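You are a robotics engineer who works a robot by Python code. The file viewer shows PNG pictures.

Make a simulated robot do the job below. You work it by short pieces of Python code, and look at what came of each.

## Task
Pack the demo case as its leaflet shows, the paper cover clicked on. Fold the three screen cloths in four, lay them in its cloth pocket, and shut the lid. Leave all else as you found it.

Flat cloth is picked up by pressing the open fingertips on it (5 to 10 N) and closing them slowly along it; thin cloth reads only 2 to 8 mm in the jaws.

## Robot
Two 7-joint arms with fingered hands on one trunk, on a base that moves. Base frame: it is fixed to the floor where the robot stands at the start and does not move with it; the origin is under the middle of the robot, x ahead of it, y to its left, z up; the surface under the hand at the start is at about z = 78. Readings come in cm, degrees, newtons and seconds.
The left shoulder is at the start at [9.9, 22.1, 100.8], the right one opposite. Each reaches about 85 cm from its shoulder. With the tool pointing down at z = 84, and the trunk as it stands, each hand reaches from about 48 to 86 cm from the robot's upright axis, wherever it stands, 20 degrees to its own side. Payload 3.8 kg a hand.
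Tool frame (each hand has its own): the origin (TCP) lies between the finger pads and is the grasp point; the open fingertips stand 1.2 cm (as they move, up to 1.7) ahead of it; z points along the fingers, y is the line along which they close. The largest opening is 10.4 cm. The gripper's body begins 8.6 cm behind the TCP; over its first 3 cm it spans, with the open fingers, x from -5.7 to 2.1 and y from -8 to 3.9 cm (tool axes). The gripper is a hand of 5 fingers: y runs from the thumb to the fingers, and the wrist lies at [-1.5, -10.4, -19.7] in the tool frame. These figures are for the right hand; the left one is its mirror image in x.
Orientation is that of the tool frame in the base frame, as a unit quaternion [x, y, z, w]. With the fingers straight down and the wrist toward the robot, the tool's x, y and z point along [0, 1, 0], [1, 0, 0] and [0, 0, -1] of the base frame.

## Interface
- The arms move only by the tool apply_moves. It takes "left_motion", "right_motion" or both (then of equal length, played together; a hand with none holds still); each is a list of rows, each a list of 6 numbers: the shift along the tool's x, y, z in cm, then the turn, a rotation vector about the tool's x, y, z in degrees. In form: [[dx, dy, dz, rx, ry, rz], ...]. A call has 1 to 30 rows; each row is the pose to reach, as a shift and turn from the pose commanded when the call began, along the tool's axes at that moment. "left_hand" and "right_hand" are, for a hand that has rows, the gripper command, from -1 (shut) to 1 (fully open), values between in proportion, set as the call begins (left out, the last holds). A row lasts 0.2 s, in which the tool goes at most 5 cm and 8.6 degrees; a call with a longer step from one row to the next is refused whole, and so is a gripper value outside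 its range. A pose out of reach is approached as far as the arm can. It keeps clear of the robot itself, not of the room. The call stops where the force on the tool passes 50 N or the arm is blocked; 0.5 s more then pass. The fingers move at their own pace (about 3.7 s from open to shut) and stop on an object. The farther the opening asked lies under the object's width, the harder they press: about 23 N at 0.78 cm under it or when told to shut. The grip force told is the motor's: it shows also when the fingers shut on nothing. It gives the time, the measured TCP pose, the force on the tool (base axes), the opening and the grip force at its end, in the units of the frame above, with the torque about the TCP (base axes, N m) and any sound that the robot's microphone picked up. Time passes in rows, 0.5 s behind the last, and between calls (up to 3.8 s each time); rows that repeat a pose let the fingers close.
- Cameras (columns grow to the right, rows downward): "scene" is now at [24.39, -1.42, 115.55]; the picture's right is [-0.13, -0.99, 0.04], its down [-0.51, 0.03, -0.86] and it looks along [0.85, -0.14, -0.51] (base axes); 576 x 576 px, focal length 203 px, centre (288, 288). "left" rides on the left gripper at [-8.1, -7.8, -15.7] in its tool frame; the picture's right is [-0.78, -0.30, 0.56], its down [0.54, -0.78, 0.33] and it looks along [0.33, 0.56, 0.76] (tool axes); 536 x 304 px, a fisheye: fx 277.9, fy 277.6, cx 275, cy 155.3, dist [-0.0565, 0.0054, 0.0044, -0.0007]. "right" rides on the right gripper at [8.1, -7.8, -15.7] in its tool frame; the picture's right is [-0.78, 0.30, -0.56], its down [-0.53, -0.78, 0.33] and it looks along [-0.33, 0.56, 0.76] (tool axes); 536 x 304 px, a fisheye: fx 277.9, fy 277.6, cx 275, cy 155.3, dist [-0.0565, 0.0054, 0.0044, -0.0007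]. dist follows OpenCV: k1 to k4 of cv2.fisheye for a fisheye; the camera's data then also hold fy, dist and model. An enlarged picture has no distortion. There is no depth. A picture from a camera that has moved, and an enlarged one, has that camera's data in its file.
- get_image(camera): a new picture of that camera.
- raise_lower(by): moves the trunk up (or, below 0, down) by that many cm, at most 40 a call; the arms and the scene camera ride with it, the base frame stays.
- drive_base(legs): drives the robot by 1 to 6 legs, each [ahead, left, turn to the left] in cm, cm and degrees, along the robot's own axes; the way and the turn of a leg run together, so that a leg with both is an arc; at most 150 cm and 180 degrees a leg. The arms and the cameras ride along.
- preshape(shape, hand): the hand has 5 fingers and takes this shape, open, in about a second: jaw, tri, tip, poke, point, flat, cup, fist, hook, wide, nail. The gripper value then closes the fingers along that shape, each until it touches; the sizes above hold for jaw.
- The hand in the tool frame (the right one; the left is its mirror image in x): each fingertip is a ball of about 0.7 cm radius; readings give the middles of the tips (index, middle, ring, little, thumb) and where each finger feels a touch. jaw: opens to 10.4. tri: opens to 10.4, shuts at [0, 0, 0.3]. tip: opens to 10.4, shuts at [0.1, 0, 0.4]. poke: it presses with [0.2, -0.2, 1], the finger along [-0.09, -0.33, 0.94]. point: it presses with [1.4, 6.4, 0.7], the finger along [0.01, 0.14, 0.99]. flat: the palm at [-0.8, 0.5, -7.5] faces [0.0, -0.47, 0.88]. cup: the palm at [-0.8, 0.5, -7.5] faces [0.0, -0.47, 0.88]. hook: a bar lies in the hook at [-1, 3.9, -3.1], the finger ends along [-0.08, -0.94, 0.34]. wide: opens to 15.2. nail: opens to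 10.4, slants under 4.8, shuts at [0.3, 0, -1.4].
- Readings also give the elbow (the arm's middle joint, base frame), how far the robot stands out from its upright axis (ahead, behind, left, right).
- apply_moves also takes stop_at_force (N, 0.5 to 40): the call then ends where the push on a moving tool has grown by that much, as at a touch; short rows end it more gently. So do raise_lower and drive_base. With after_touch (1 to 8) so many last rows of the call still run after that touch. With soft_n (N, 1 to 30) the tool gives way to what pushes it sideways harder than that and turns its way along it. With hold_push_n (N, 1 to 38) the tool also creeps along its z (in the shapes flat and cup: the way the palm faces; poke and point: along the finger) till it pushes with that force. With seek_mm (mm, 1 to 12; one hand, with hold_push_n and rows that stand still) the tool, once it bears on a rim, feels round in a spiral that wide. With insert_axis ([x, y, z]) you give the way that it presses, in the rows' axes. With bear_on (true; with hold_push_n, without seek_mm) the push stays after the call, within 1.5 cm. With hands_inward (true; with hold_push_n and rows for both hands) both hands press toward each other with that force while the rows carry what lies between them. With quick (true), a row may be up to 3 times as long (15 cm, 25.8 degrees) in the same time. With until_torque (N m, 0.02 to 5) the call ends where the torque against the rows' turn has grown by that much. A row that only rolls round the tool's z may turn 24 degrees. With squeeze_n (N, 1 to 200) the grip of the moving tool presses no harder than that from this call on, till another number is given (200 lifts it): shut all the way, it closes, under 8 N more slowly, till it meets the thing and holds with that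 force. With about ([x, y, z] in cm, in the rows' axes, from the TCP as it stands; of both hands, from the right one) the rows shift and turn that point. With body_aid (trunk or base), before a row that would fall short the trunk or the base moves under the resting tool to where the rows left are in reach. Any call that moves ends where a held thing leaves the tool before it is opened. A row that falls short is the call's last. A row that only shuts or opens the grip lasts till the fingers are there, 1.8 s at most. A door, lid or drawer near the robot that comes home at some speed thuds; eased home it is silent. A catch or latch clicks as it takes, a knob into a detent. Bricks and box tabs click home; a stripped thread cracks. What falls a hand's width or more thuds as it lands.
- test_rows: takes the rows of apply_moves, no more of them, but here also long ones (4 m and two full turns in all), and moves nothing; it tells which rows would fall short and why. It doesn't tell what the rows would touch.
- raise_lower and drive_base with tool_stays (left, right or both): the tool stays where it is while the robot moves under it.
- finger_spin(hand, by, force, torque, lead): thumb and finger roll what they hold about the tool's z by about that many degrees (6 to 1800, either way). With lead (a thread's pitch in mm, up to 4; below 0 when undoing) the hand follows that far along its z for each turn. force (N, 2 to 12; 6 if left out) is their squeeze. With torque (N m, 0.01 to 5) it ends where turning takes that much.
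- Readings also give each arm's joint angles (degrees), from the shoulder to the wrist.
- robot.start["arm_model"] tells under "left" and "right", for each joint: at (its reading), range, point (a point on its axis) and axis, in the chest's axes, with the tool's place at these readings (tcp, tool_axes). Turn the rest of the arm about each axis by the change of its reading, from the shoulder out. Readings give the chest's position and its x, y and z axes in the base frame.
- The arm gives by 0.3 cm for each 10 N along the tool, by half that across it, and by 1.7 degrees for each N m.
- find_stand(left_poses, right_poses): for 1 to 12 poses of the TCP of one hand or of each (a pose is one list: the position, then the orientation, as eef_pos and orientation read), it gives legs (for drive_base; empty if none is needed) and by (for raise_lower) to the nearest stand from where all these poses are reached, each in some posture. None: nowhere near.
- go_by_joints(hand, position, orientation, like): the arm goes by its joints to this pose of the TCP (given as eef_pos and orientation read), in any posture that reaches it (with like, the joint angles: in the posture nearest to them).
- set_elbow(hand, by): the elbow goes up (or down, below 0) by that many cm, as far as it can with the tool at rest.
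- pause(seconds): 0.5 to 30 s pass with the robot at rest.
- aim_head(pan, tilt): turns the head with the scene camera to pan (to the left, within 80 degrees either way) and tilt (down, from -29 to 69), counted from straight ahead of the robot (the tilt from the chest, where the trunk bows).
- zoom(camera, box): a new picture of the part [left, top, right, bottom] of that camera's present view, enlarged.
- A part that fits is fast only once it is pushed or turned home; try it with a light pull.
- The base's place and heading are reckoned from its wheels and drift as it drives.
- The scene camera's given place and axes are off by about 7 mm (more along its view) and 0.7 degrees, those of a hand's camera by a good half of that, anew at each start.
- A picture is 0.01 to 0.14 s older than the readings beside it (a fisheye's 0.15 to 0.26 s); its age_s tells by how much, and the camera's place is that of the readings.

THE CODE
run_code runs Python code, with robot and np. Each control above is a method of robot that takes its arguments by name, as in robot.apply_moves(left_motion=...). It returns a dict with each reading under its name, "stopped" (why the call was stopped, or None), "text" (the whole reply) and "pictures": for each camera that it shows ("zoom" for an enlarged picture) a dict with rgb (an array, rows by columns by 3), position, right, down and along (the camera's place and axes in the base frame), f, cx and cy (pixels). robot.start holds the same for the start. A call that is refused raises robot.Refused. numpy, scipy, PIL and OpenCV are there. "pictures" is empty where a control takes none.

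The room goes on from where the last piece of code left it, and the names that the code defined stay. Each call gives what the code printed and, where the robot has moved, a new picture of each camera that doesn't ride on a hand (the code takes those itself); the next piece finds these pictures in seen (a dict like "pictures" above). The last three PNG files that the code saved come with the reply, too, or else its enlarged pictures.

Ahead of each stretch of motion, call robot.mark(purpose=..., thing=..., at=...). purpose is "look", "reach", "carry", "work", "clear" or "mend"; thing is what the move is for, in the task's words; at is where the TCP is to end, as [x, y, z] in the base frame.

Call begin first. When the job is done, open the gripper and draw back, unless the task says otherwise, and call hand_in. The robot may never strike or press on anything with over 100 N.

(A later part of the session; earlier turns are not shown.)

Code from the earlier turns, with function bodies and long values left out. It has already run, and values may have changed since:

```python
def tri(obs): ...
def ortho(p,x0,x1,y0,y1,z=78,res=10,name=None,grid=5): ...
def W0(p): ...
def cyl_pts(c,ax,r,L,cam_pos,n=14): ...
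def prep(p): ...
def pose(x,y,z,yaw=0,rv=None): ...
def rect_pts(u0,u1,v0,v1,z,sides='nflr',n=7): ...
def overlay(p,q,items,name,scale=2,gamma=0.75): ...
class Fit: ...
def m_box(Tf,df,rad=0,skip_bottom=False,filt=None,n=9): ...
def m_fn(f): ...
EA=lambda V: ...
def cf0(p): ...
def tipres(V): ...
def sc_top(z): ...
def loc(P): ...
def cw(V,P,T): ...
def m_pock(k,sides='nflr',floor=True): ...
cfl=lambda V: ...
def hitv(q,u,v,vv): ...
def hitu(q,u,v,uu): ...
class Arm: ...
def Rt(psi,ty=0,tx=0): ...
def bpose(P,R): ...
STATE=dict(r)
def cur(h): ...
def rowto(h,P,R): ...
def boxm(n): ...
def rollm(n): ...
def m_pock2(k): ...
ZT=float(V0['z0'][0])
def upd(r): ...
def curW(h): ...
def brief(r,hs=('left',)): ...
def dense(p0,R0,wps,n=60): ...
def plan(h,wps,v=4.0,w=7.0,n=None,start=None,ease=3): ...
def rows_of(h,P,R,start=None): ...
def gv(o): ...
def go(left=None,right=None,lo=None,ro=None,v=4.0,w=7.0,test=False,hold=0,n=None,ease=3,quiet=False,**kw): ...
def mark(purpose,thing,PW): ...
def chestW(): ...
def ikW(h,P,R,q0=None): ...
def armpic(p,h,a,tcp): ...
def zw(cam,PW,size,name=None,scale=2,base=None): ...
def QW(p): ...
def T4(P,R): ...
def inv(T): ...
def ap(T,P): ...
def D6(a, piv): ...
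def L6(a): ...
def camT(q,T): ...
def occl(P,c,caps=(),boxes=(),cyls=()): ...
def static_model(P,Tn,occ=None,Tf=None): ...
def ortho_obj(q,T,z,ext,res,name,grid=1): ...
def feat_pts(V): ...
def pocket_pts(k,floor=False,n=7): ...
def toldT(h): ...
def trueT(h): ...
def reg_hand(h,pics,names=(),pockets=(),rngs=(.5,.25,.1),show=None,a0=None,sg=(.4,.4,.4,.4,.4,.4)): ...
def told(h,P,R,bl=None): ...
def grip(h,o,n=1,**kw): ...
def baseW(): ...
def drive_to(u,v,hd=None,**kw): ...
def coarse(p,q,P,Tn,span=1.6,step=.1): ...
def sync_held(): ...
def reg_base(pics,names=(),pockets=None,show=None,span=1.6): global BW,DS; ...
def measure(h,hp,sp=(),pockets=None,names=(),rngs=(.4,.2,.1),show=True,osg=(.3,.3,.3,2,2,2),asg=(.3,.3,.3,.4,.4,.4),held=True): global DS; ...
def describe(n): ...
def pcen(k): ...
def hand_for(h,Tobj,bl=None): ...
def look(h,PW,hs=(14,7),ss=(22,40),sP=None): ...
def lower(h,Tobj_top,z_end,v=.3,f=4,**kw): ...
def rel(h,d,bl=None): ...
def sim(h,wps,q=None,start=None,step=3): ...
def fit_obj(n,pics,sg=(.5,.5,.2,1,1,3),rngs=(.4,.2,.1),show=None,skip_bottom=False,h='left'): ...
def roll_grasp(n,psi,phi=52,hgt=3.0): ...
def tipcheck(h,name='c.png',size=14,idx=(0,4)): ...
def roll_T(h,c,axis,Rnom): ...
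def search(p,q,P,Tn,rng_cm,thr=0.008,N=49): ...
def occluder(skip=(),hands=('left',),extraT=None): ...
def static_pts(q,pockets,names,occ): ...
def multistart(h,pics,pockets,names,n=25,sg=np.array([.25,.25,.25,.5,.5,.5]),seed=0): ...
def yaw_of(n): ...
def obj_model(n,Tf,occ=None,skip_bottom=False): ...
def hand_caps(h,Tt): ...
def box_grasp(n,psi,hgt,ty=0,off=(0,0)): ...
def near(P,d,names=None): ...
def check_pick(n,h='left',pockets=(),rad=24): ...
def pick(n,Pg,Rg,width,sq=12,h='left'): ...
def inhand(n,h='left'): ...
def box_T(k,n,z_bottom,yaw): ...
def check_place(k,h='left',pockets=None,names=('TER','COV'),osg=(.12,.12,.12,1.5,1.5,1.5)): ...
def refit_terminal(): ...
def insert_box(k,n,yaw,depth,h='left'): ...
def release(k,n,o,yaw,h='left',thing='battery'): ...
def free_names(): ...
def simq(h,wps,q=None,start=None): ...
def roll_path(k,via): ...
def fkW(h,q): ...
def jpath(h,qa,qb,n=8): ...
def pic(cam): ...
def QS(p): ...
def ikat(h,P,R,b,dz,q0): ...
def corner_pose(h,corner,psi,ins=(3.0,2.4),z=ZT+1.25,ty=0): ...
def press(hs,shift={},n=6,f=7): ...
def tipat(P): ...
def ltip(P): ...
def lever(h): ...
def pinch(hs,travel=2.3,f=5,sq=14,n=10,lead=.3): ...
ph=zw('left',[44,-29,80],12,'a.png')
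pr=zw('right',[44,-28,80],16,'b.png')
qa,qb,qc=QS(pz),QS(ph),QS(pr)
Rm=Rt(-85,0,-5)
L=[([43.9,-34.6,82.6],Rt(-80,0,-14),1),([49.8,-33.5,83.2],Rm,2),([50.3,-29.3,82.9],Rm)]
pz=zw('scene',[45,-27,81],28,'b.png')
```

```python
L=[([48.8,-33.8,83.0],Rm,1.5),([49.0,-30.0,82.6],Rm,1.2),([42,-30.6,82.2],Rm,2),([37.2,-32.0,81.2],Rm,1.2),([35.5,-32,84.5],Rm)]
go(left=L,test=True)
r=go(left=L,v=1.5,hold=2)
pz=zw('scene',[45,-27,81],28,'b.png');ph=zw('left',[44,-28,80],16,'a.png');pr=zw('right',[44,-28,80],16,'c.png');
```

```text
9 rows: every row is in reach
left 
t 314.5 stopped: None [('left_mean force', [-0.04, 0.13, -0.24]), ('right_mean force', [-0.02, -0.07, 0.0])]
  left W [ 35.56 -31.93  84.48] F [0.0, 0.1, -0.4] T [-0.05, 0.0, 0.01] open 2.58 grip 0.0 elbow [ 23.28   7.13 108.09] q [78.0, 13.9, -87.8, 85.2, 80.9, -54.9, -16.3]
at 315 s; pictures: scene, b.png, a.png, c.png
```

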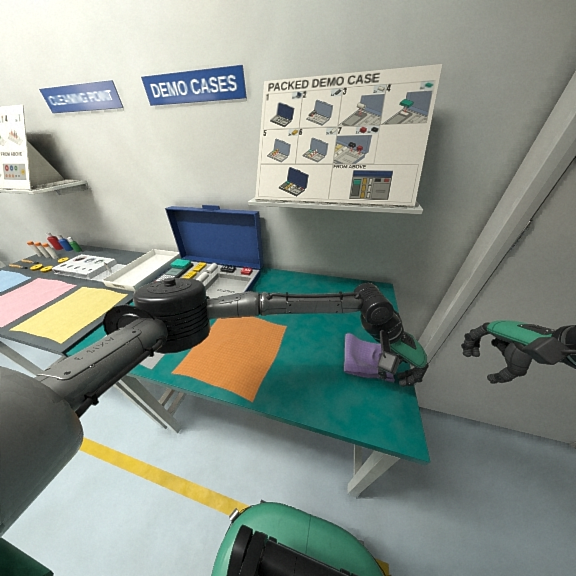

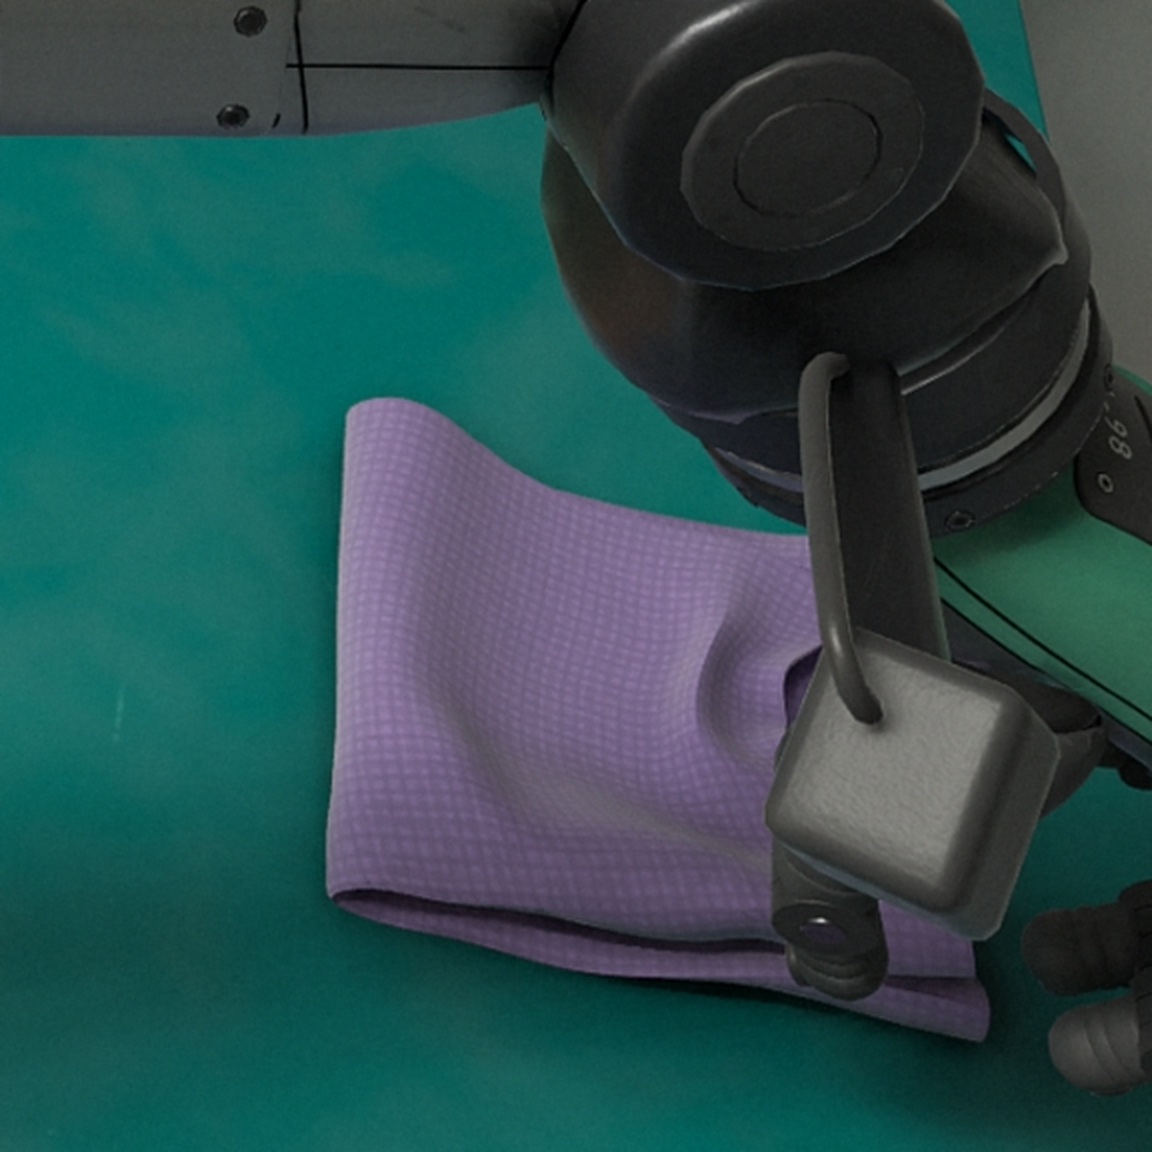

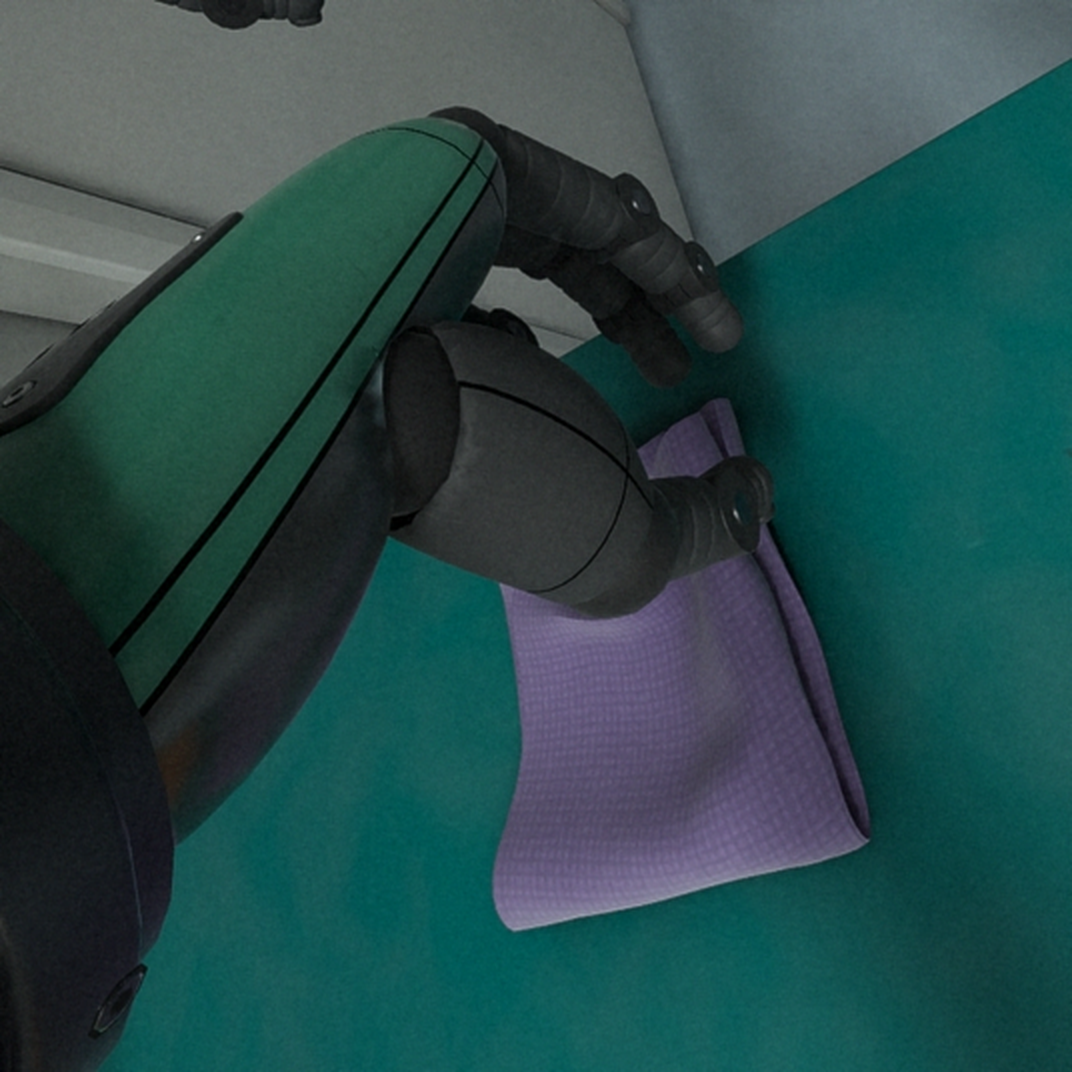

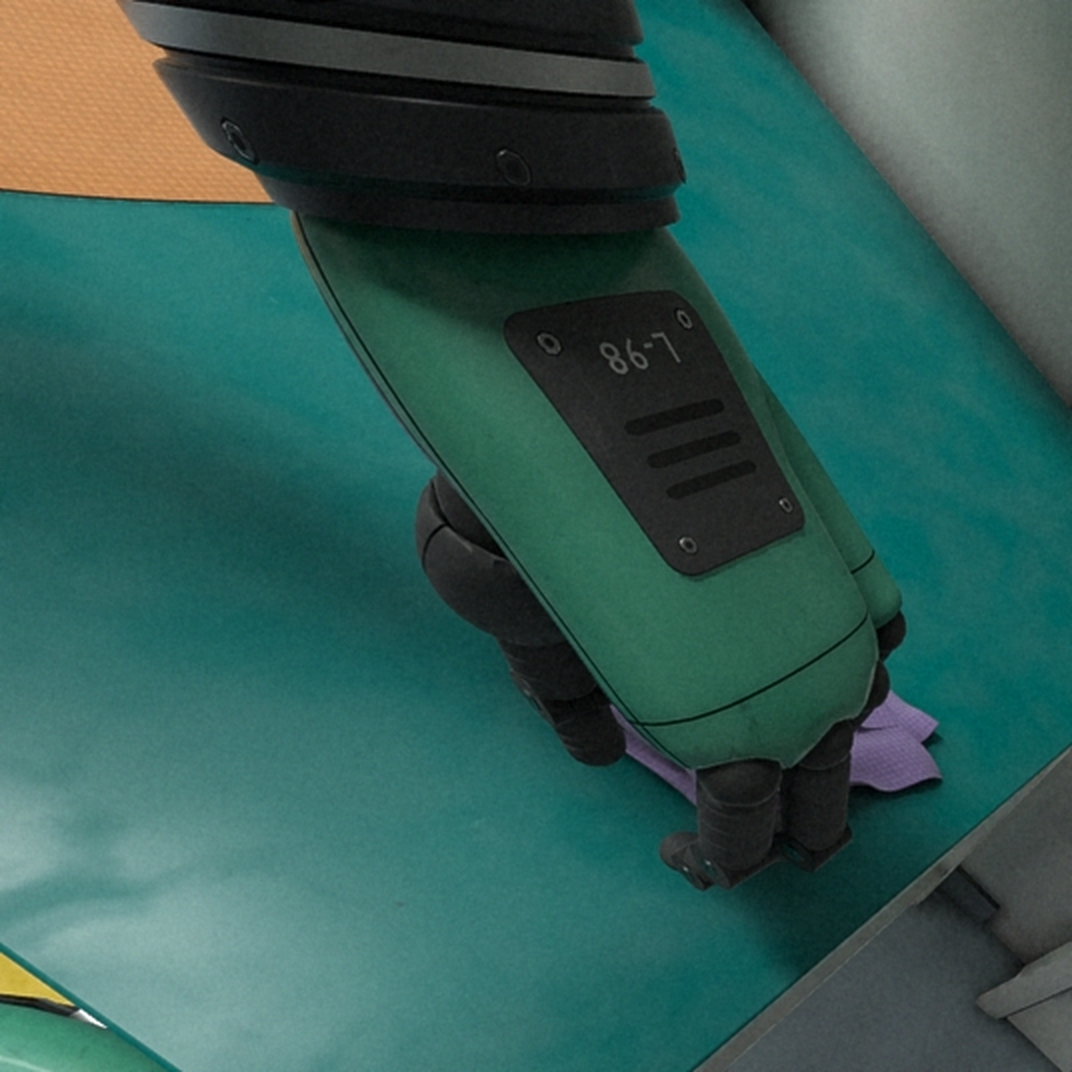

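```python
mark('reach','screen cloth',[44.5,-23.5,79.3])
R2=Rt(-90,0,1.5)
r=go(left=[([40,-26,85.5],Rt(-88),3),([44.3,-23.0,83.2],R2)],lo=4.6,v=3,hold=2)
pz=zw('scene',[45,-28,80],24,'b.png');ortho(QS(pz),34,56,-40,-15,ZT+.6,36,'c.png',1);pr=zw('right',[45,-30,80],11,'a.png');
```

```text
t 316.4 stopped: None [('left_mean force', [-0.05, 0.13, -0.16]), ('right_mean force', [-0.07, 0.01, -0.03])]
  left W [ 44.33 -23.03  83.22] F [0.0, -0.1, 0.0] T [0.01, 0.0, 0.01] open 4.44 grip 0.0 elbow [ 22.11  10.39 106.61] q [73.7, 20.1, -78.9, 69.5, 98.0, -58.4, -51.2]
at 316 s; pictures: scene, b.png, c.png, a.png
```

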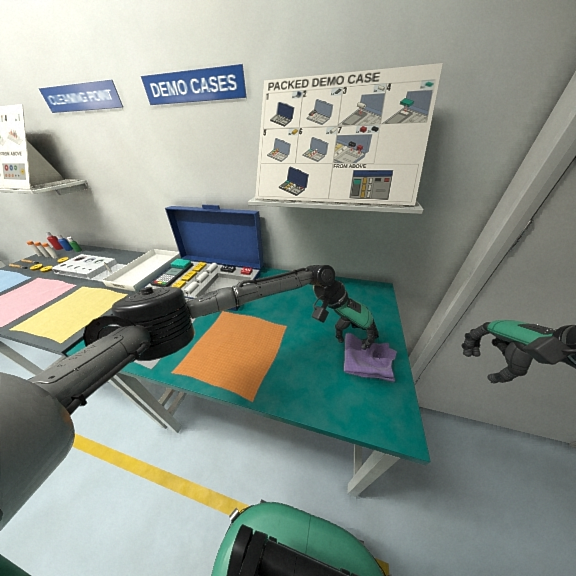

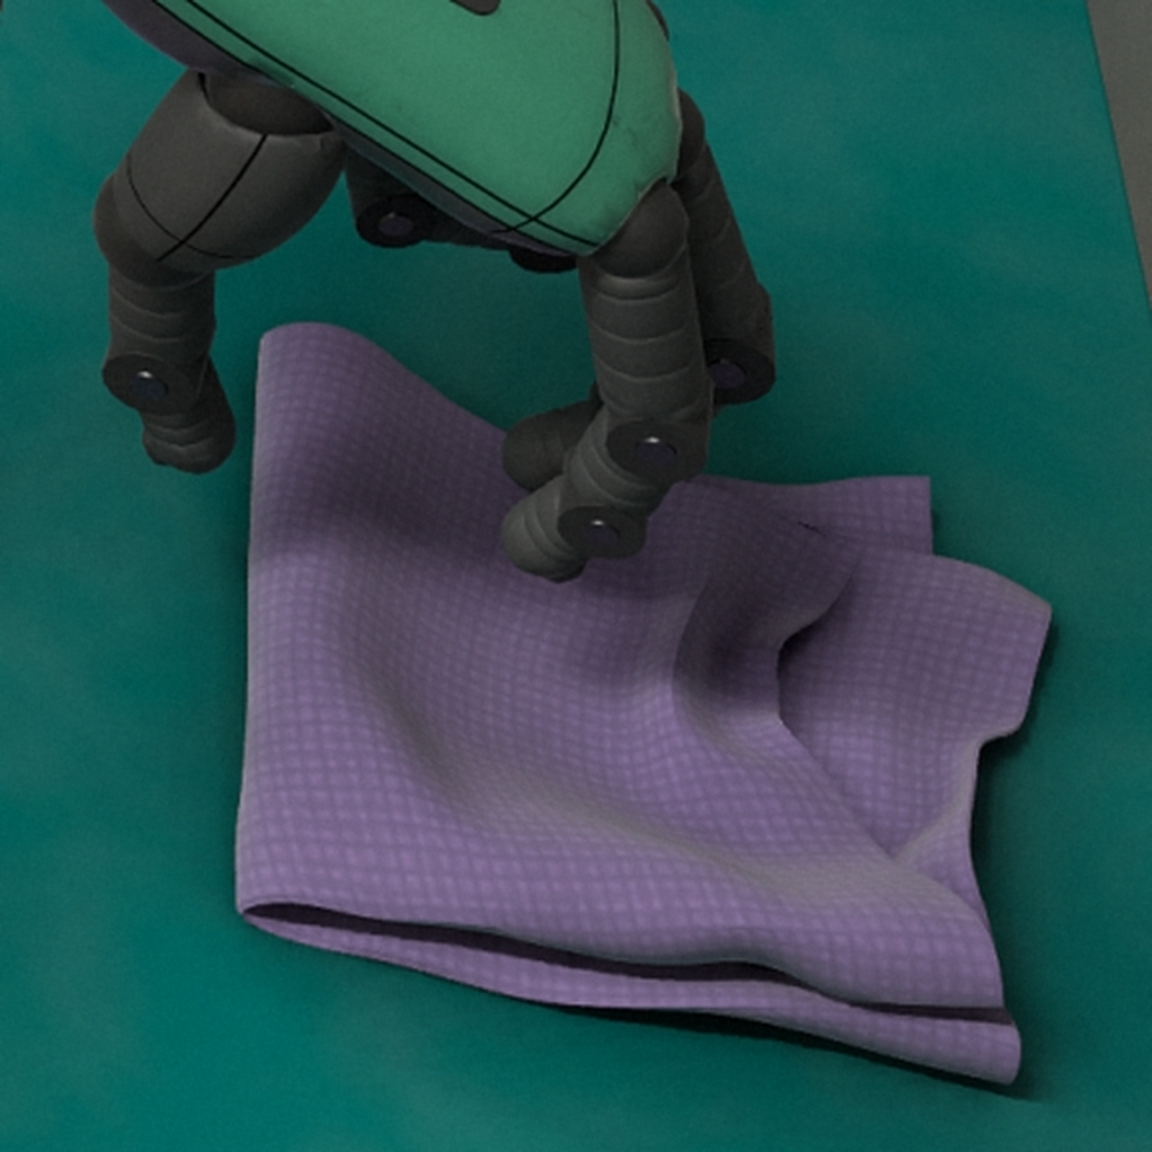

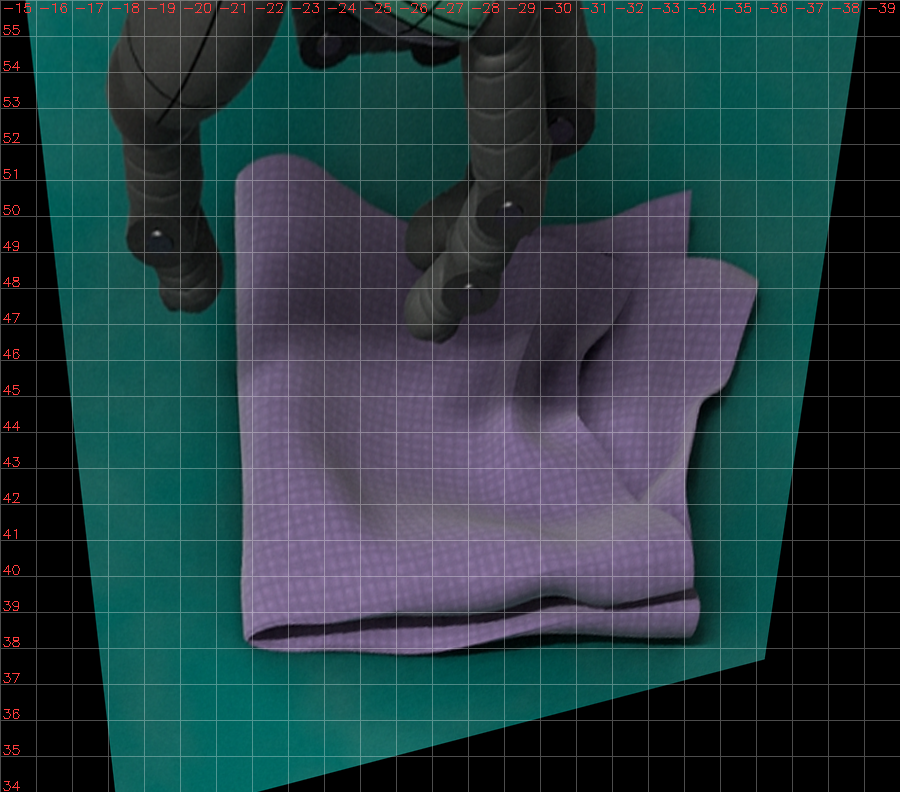

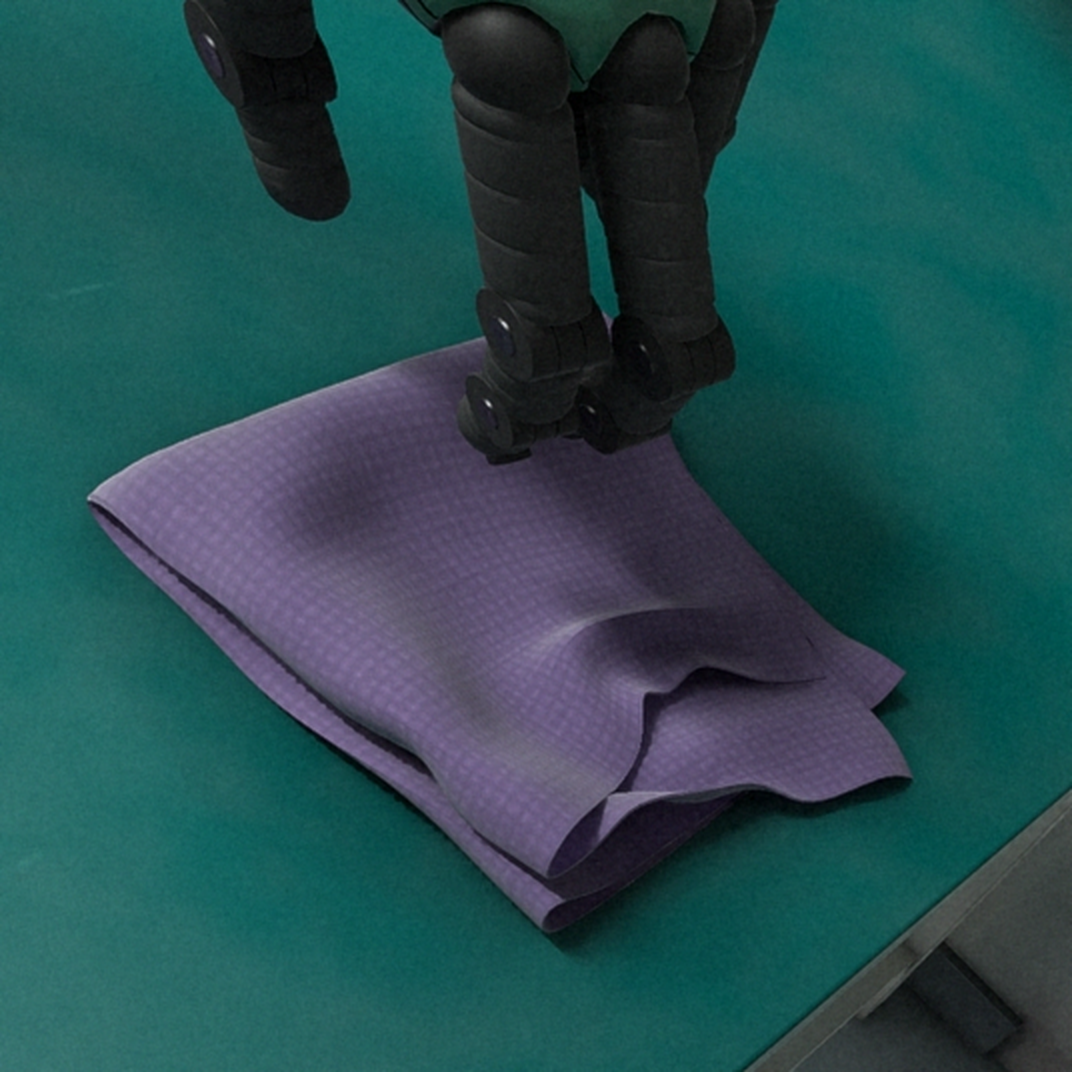

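```python
R2=Rt(-90,0,2.0);P2=np.array([44.4,-22.9,ZT+1.35])
r=go(left=[told('left',P2+[0,0,.7],R2)],lo=3.1,v=.9)
mark('work','screen cloth',P2)
r=press(('left',),n=5,f=5);lever('left');print(ap(trueT('left'),np.array(STATE['left_fingertips']))[[0,1,4]]);zw('left',[44.5,-23,79],10,'c.png');zw('scene',[45,-27,80],24,'b.png');
```

```text
t 317.9 stopped: None []
  left W [ 44.29 -23.02  79.83] F [0.1, 0.1, 0.2] T [-0.01, 0.01, -0.01] open 3.2 grip 0.2 elbow [ 21.6    9.68 104.88] q [70.1, 18.9, -78.4, 66.0, 97.8, -56.1, -55.4]
t 319.4 stopped: None [('left_mean force', [-0.21, 0.18, 1.32]), ('left_touch', [None, None, None, None, [-0.43, -2.72, 1.23]]), ('right_mean force', [-0.06, 0.0, -0.03])]
  left W [ 44.29 -23.08  79.07] F [-0.5, 0.4, 4.7] T [0.1, 0.05, 0.01] open 3.08 grip 0.0 elbow [ 21.41   9.45 104.49] q [69.3, 18.2, -78.3, 64.8, 97.7, -55.6, -56.4]
left F tool [-0.4 -0.3 -4.7] load centre y -2.25
[[ 43.52 -25.25  79.04]
 [ 45.34 -25.26  79.04]
 [ 44.34 -20.64  78.97]]
at 319 s; pictures: scene, c.png, b.png
```

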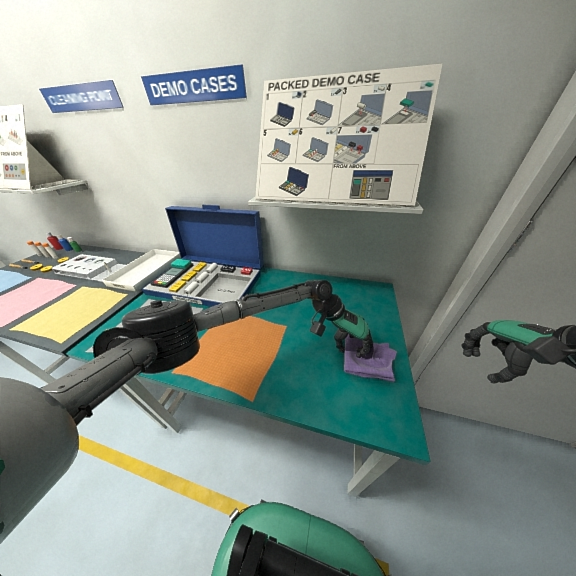

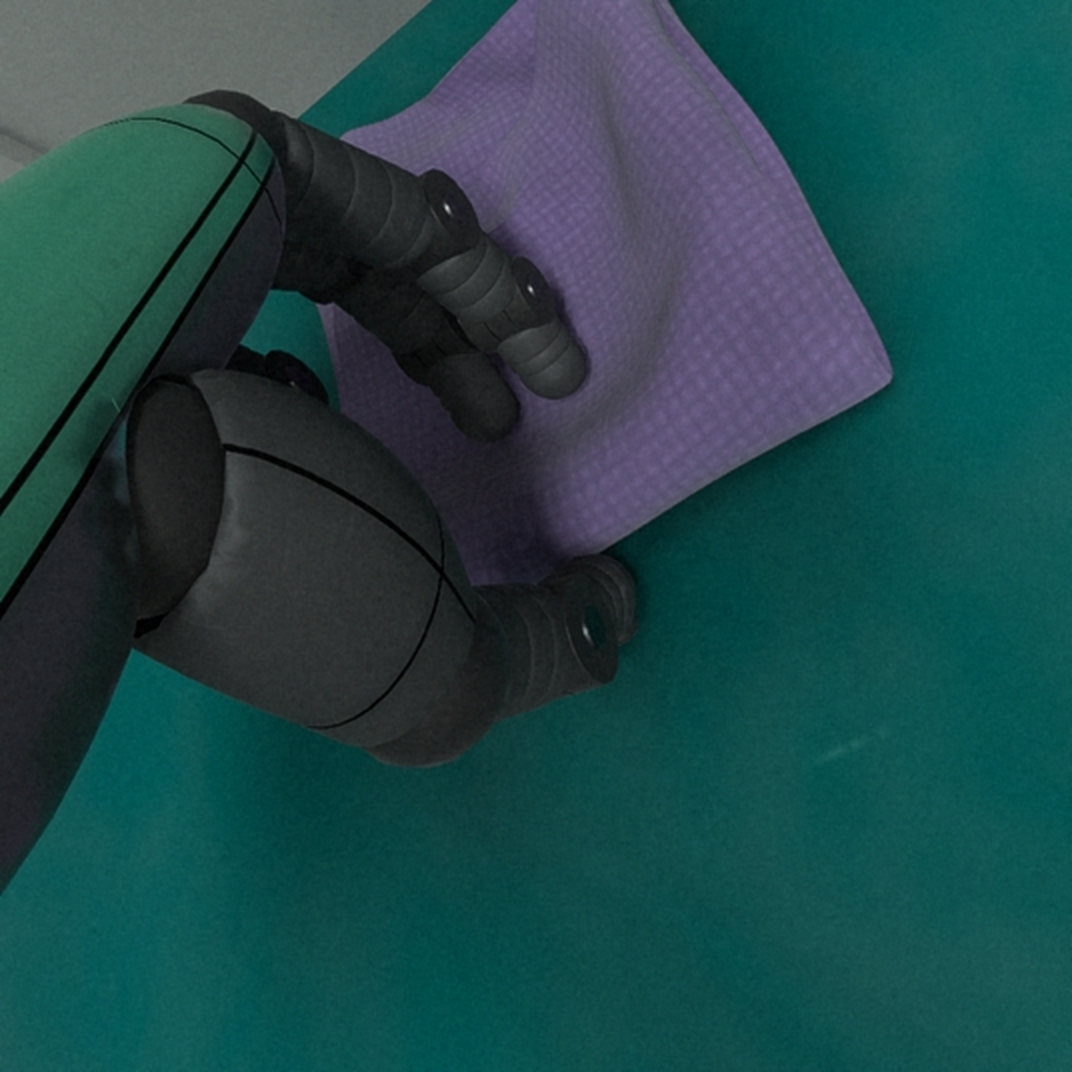

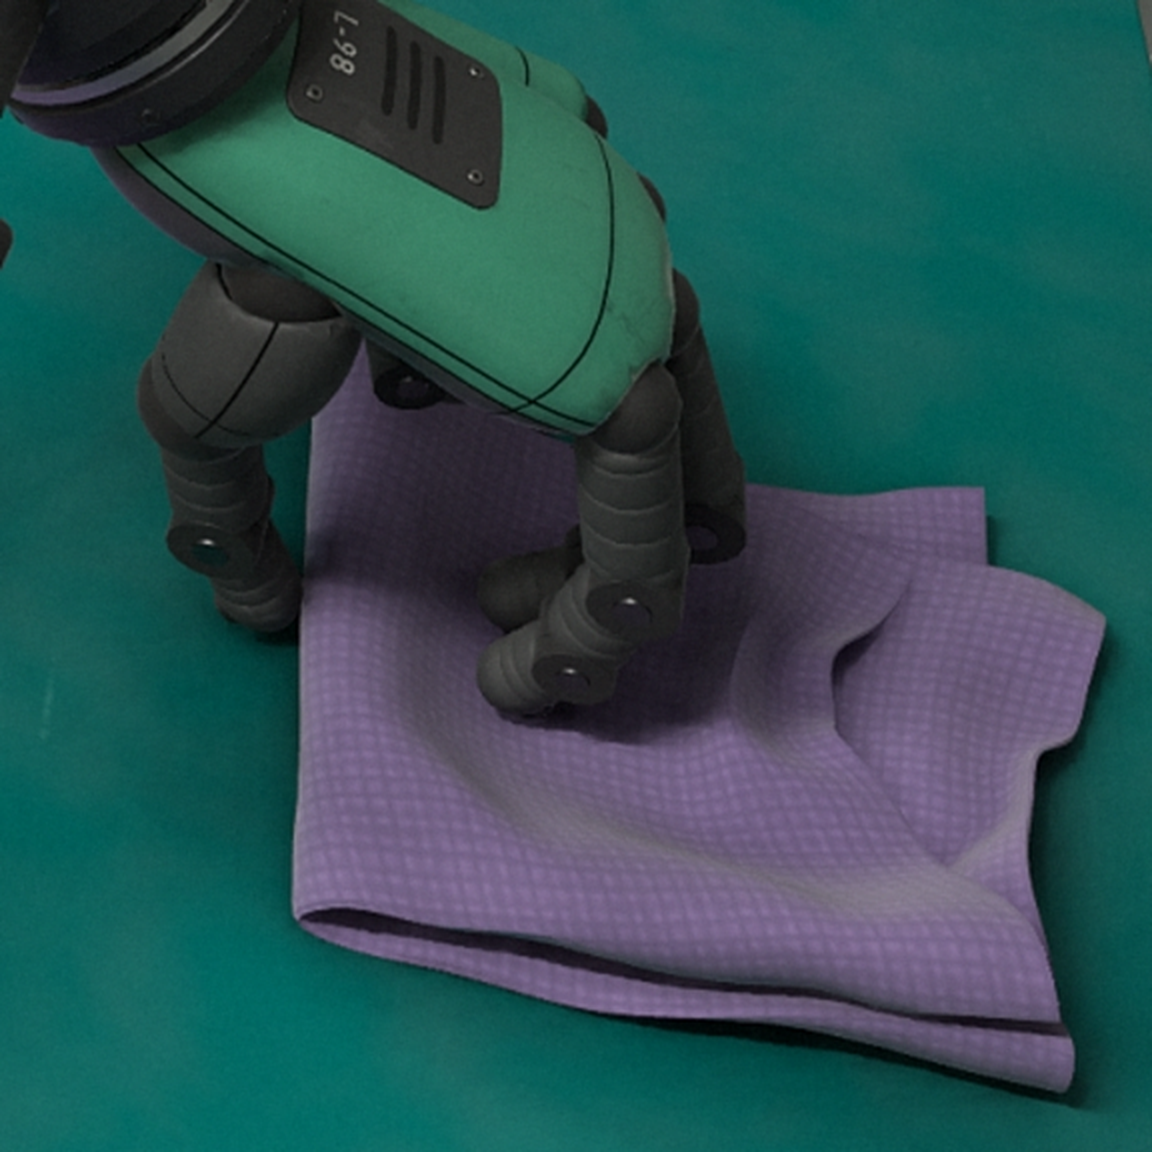

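```python
r=pinch(('left',),travel=1.9,f=5,sq=14,n=8,lead=.35)
zw('scene',[45,-27,80],24,'a.png')
mark('carry','screen cloth',[56.5,26.7,80.5])
r=go(left=[rel('left',[0,-.3,5])],v=1.2,hold=2)
zw('scene',[45,-27,81],26,'b.png');zw('left',curW('left')[0],13,'c.png');
```

```text
t 321.5 stopped: None [('left_mean force', [-0.48, 1.99, 5.39]), ('right_mean force', [-0.14, 0.22, -0.05])]
  left W [ 44.33 -24.86  79.18] F [-0.6, 2.2, 5.1] T [0.02, -0.01, 0.01] open 0.0 grip 14.2 elbow [ 21.72   7.98 104.48] q [69.6, 15.4, -78.4, 62.8, 96.7, -55.3, -55.3]
[[ 43.53 -24.85  79.15]
 [ 45.19 -25.06  79.04]
 [ 44.62 -23.62  79.05]]
t 323.5 stopped: None [('left_mean force', [-0.15, -0.08, -0.24]), ('right_mean force', [-0.07, 0.17, 0.04])]
  left W [ 44.24 -25.23  83.92] F [-0.1, -0.1, -0.3] T [-0.02, -0.02, 0.02] open 0.0 grip 14.0 elbow [ 22.33   8.95 106.19] q [73.0, 17.3, -76.9, 68.3, 95.9, -58.6, -49.7]
at 324 s; pictures: scene, a.png, b.png, c.png
```

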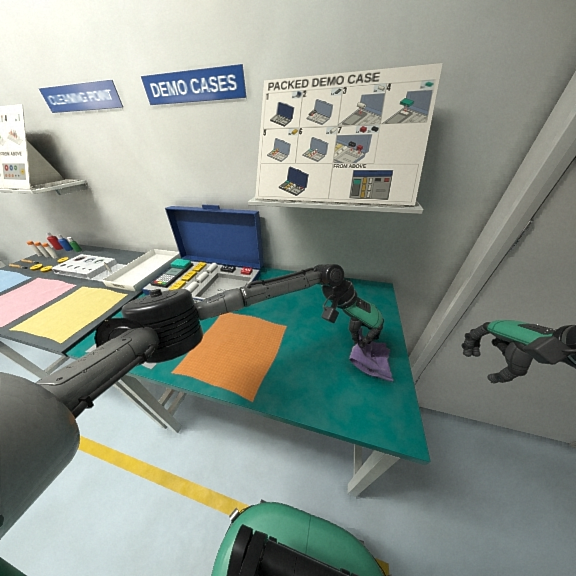

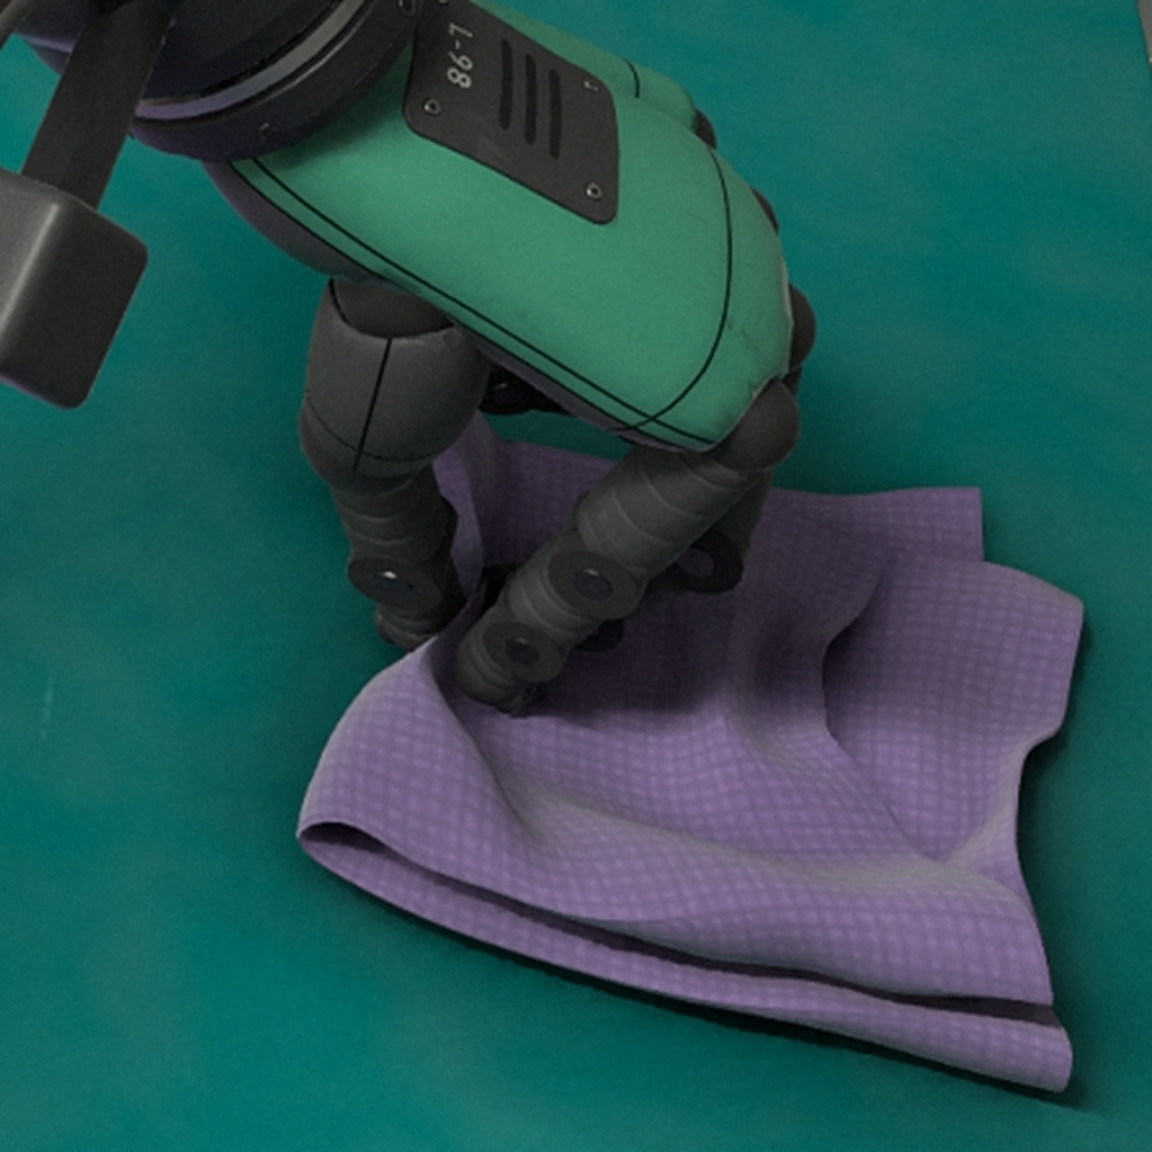

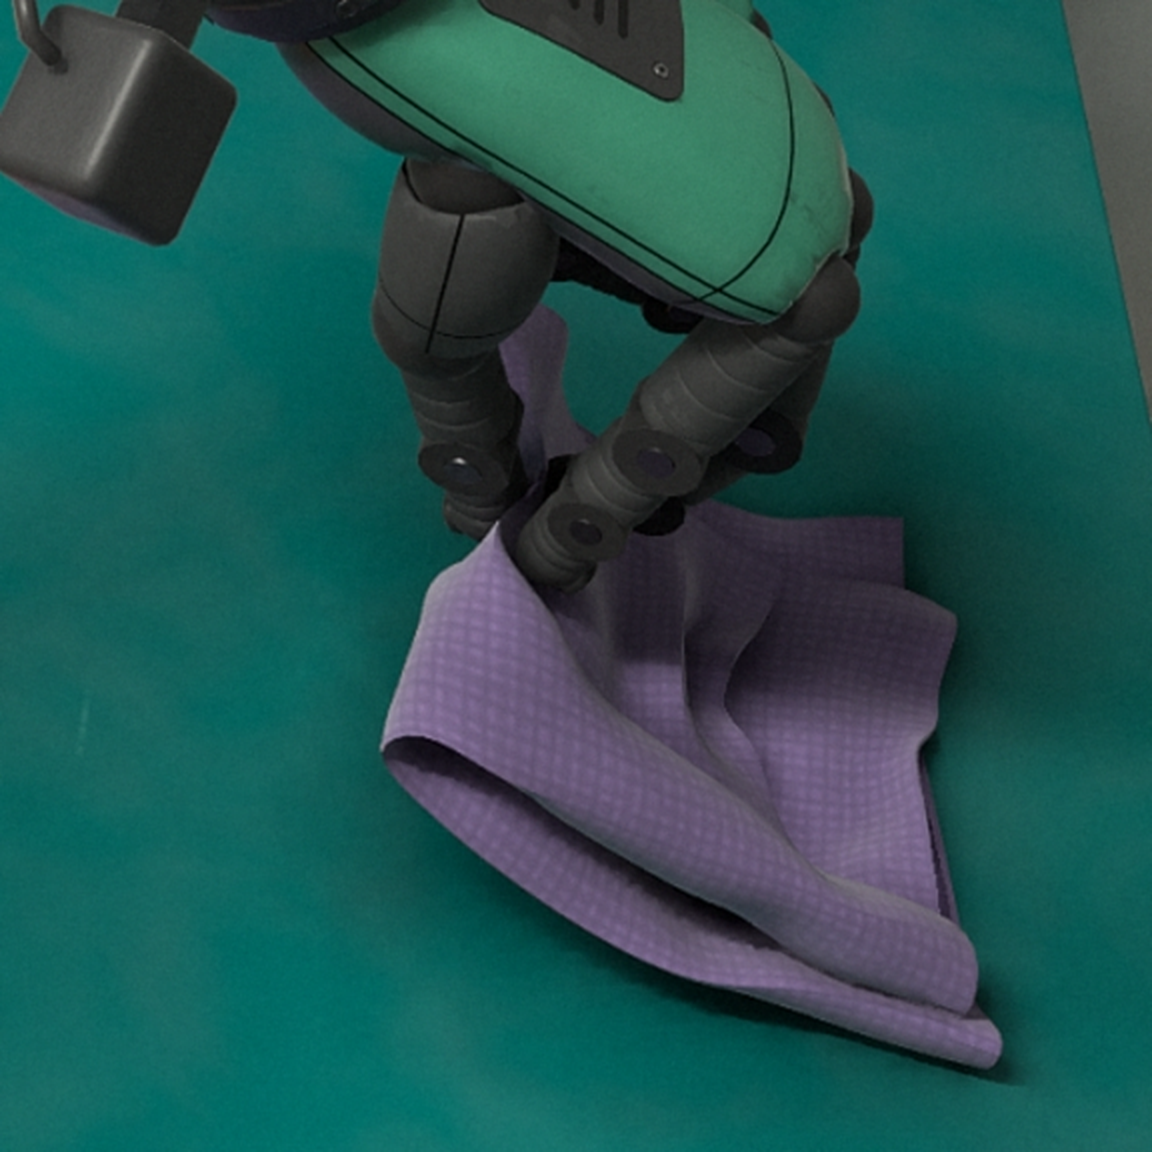

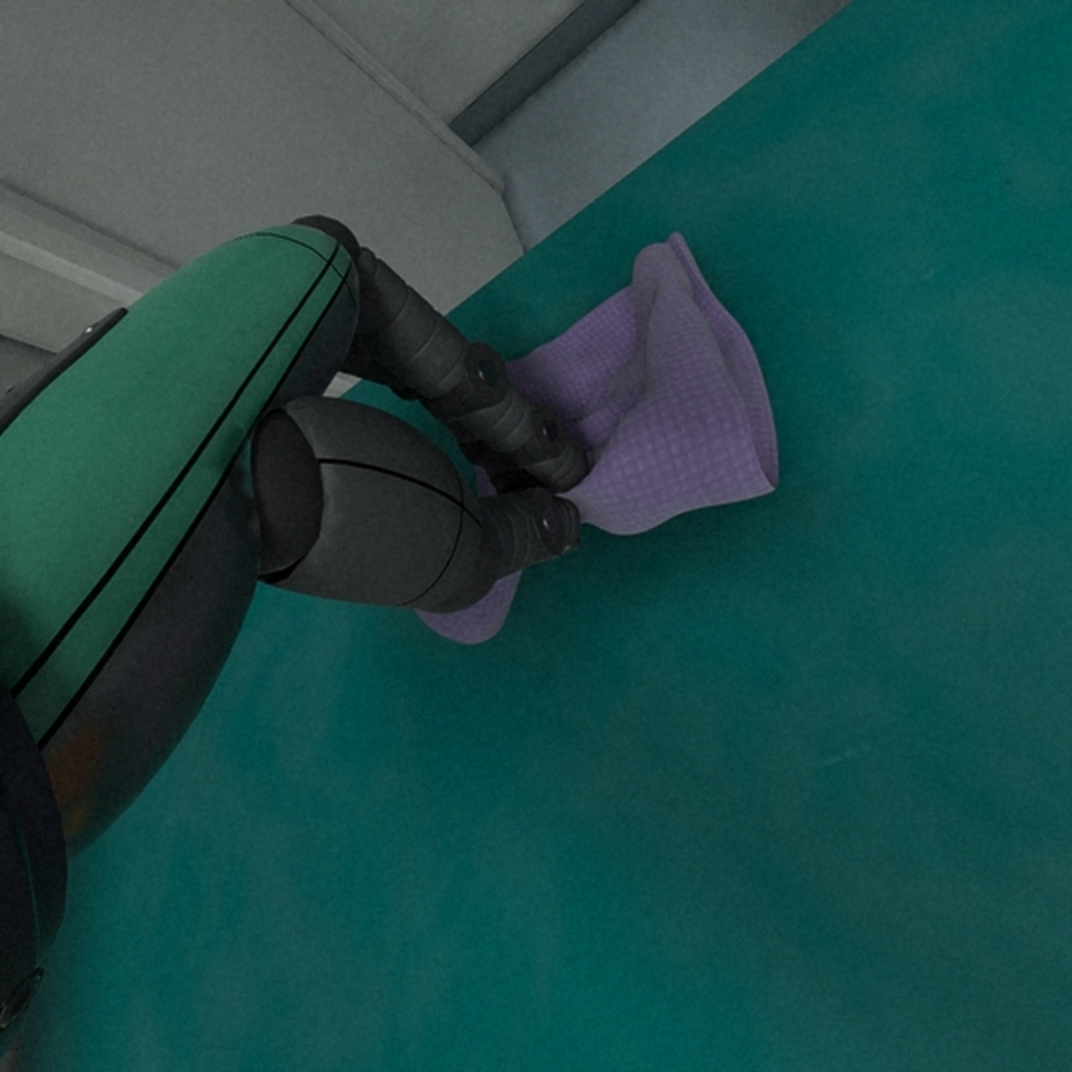

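```python
L=[([44.5,-24,94.5],Rt(-85,0,5),4),([52,-4,97],Rt(0,0,20))]
go(left=L,test=True)
r=go(left=L,v=2.5,w=6,hold=2)
zw('scene',curW('left')[0]-[0,0,5],26,'b.png');zw('right',curW('left')[0]-[0,0,5],16,'c.png');
```

```text
17 rows: every row is in reach
left 
t 328.0 stopped: None [('left_mean force', [-0.4, 0.39, -0.25]), ('right_mean force', [-0.12, 0.1, -0.06])]
  left W [52.04 -4.01 97.  ] F [-0.3, 0.1, -0.1] T [-0.01, -0.04, 0.0] open 0.0 grip 14.4 elbow [ 15.27  23.5  109.38] q [71.9, 49.7, -70.2, 110.1, 25.3, -66.3, 65.5]
at 329 s; pictures: scene, b.png, c.png
```

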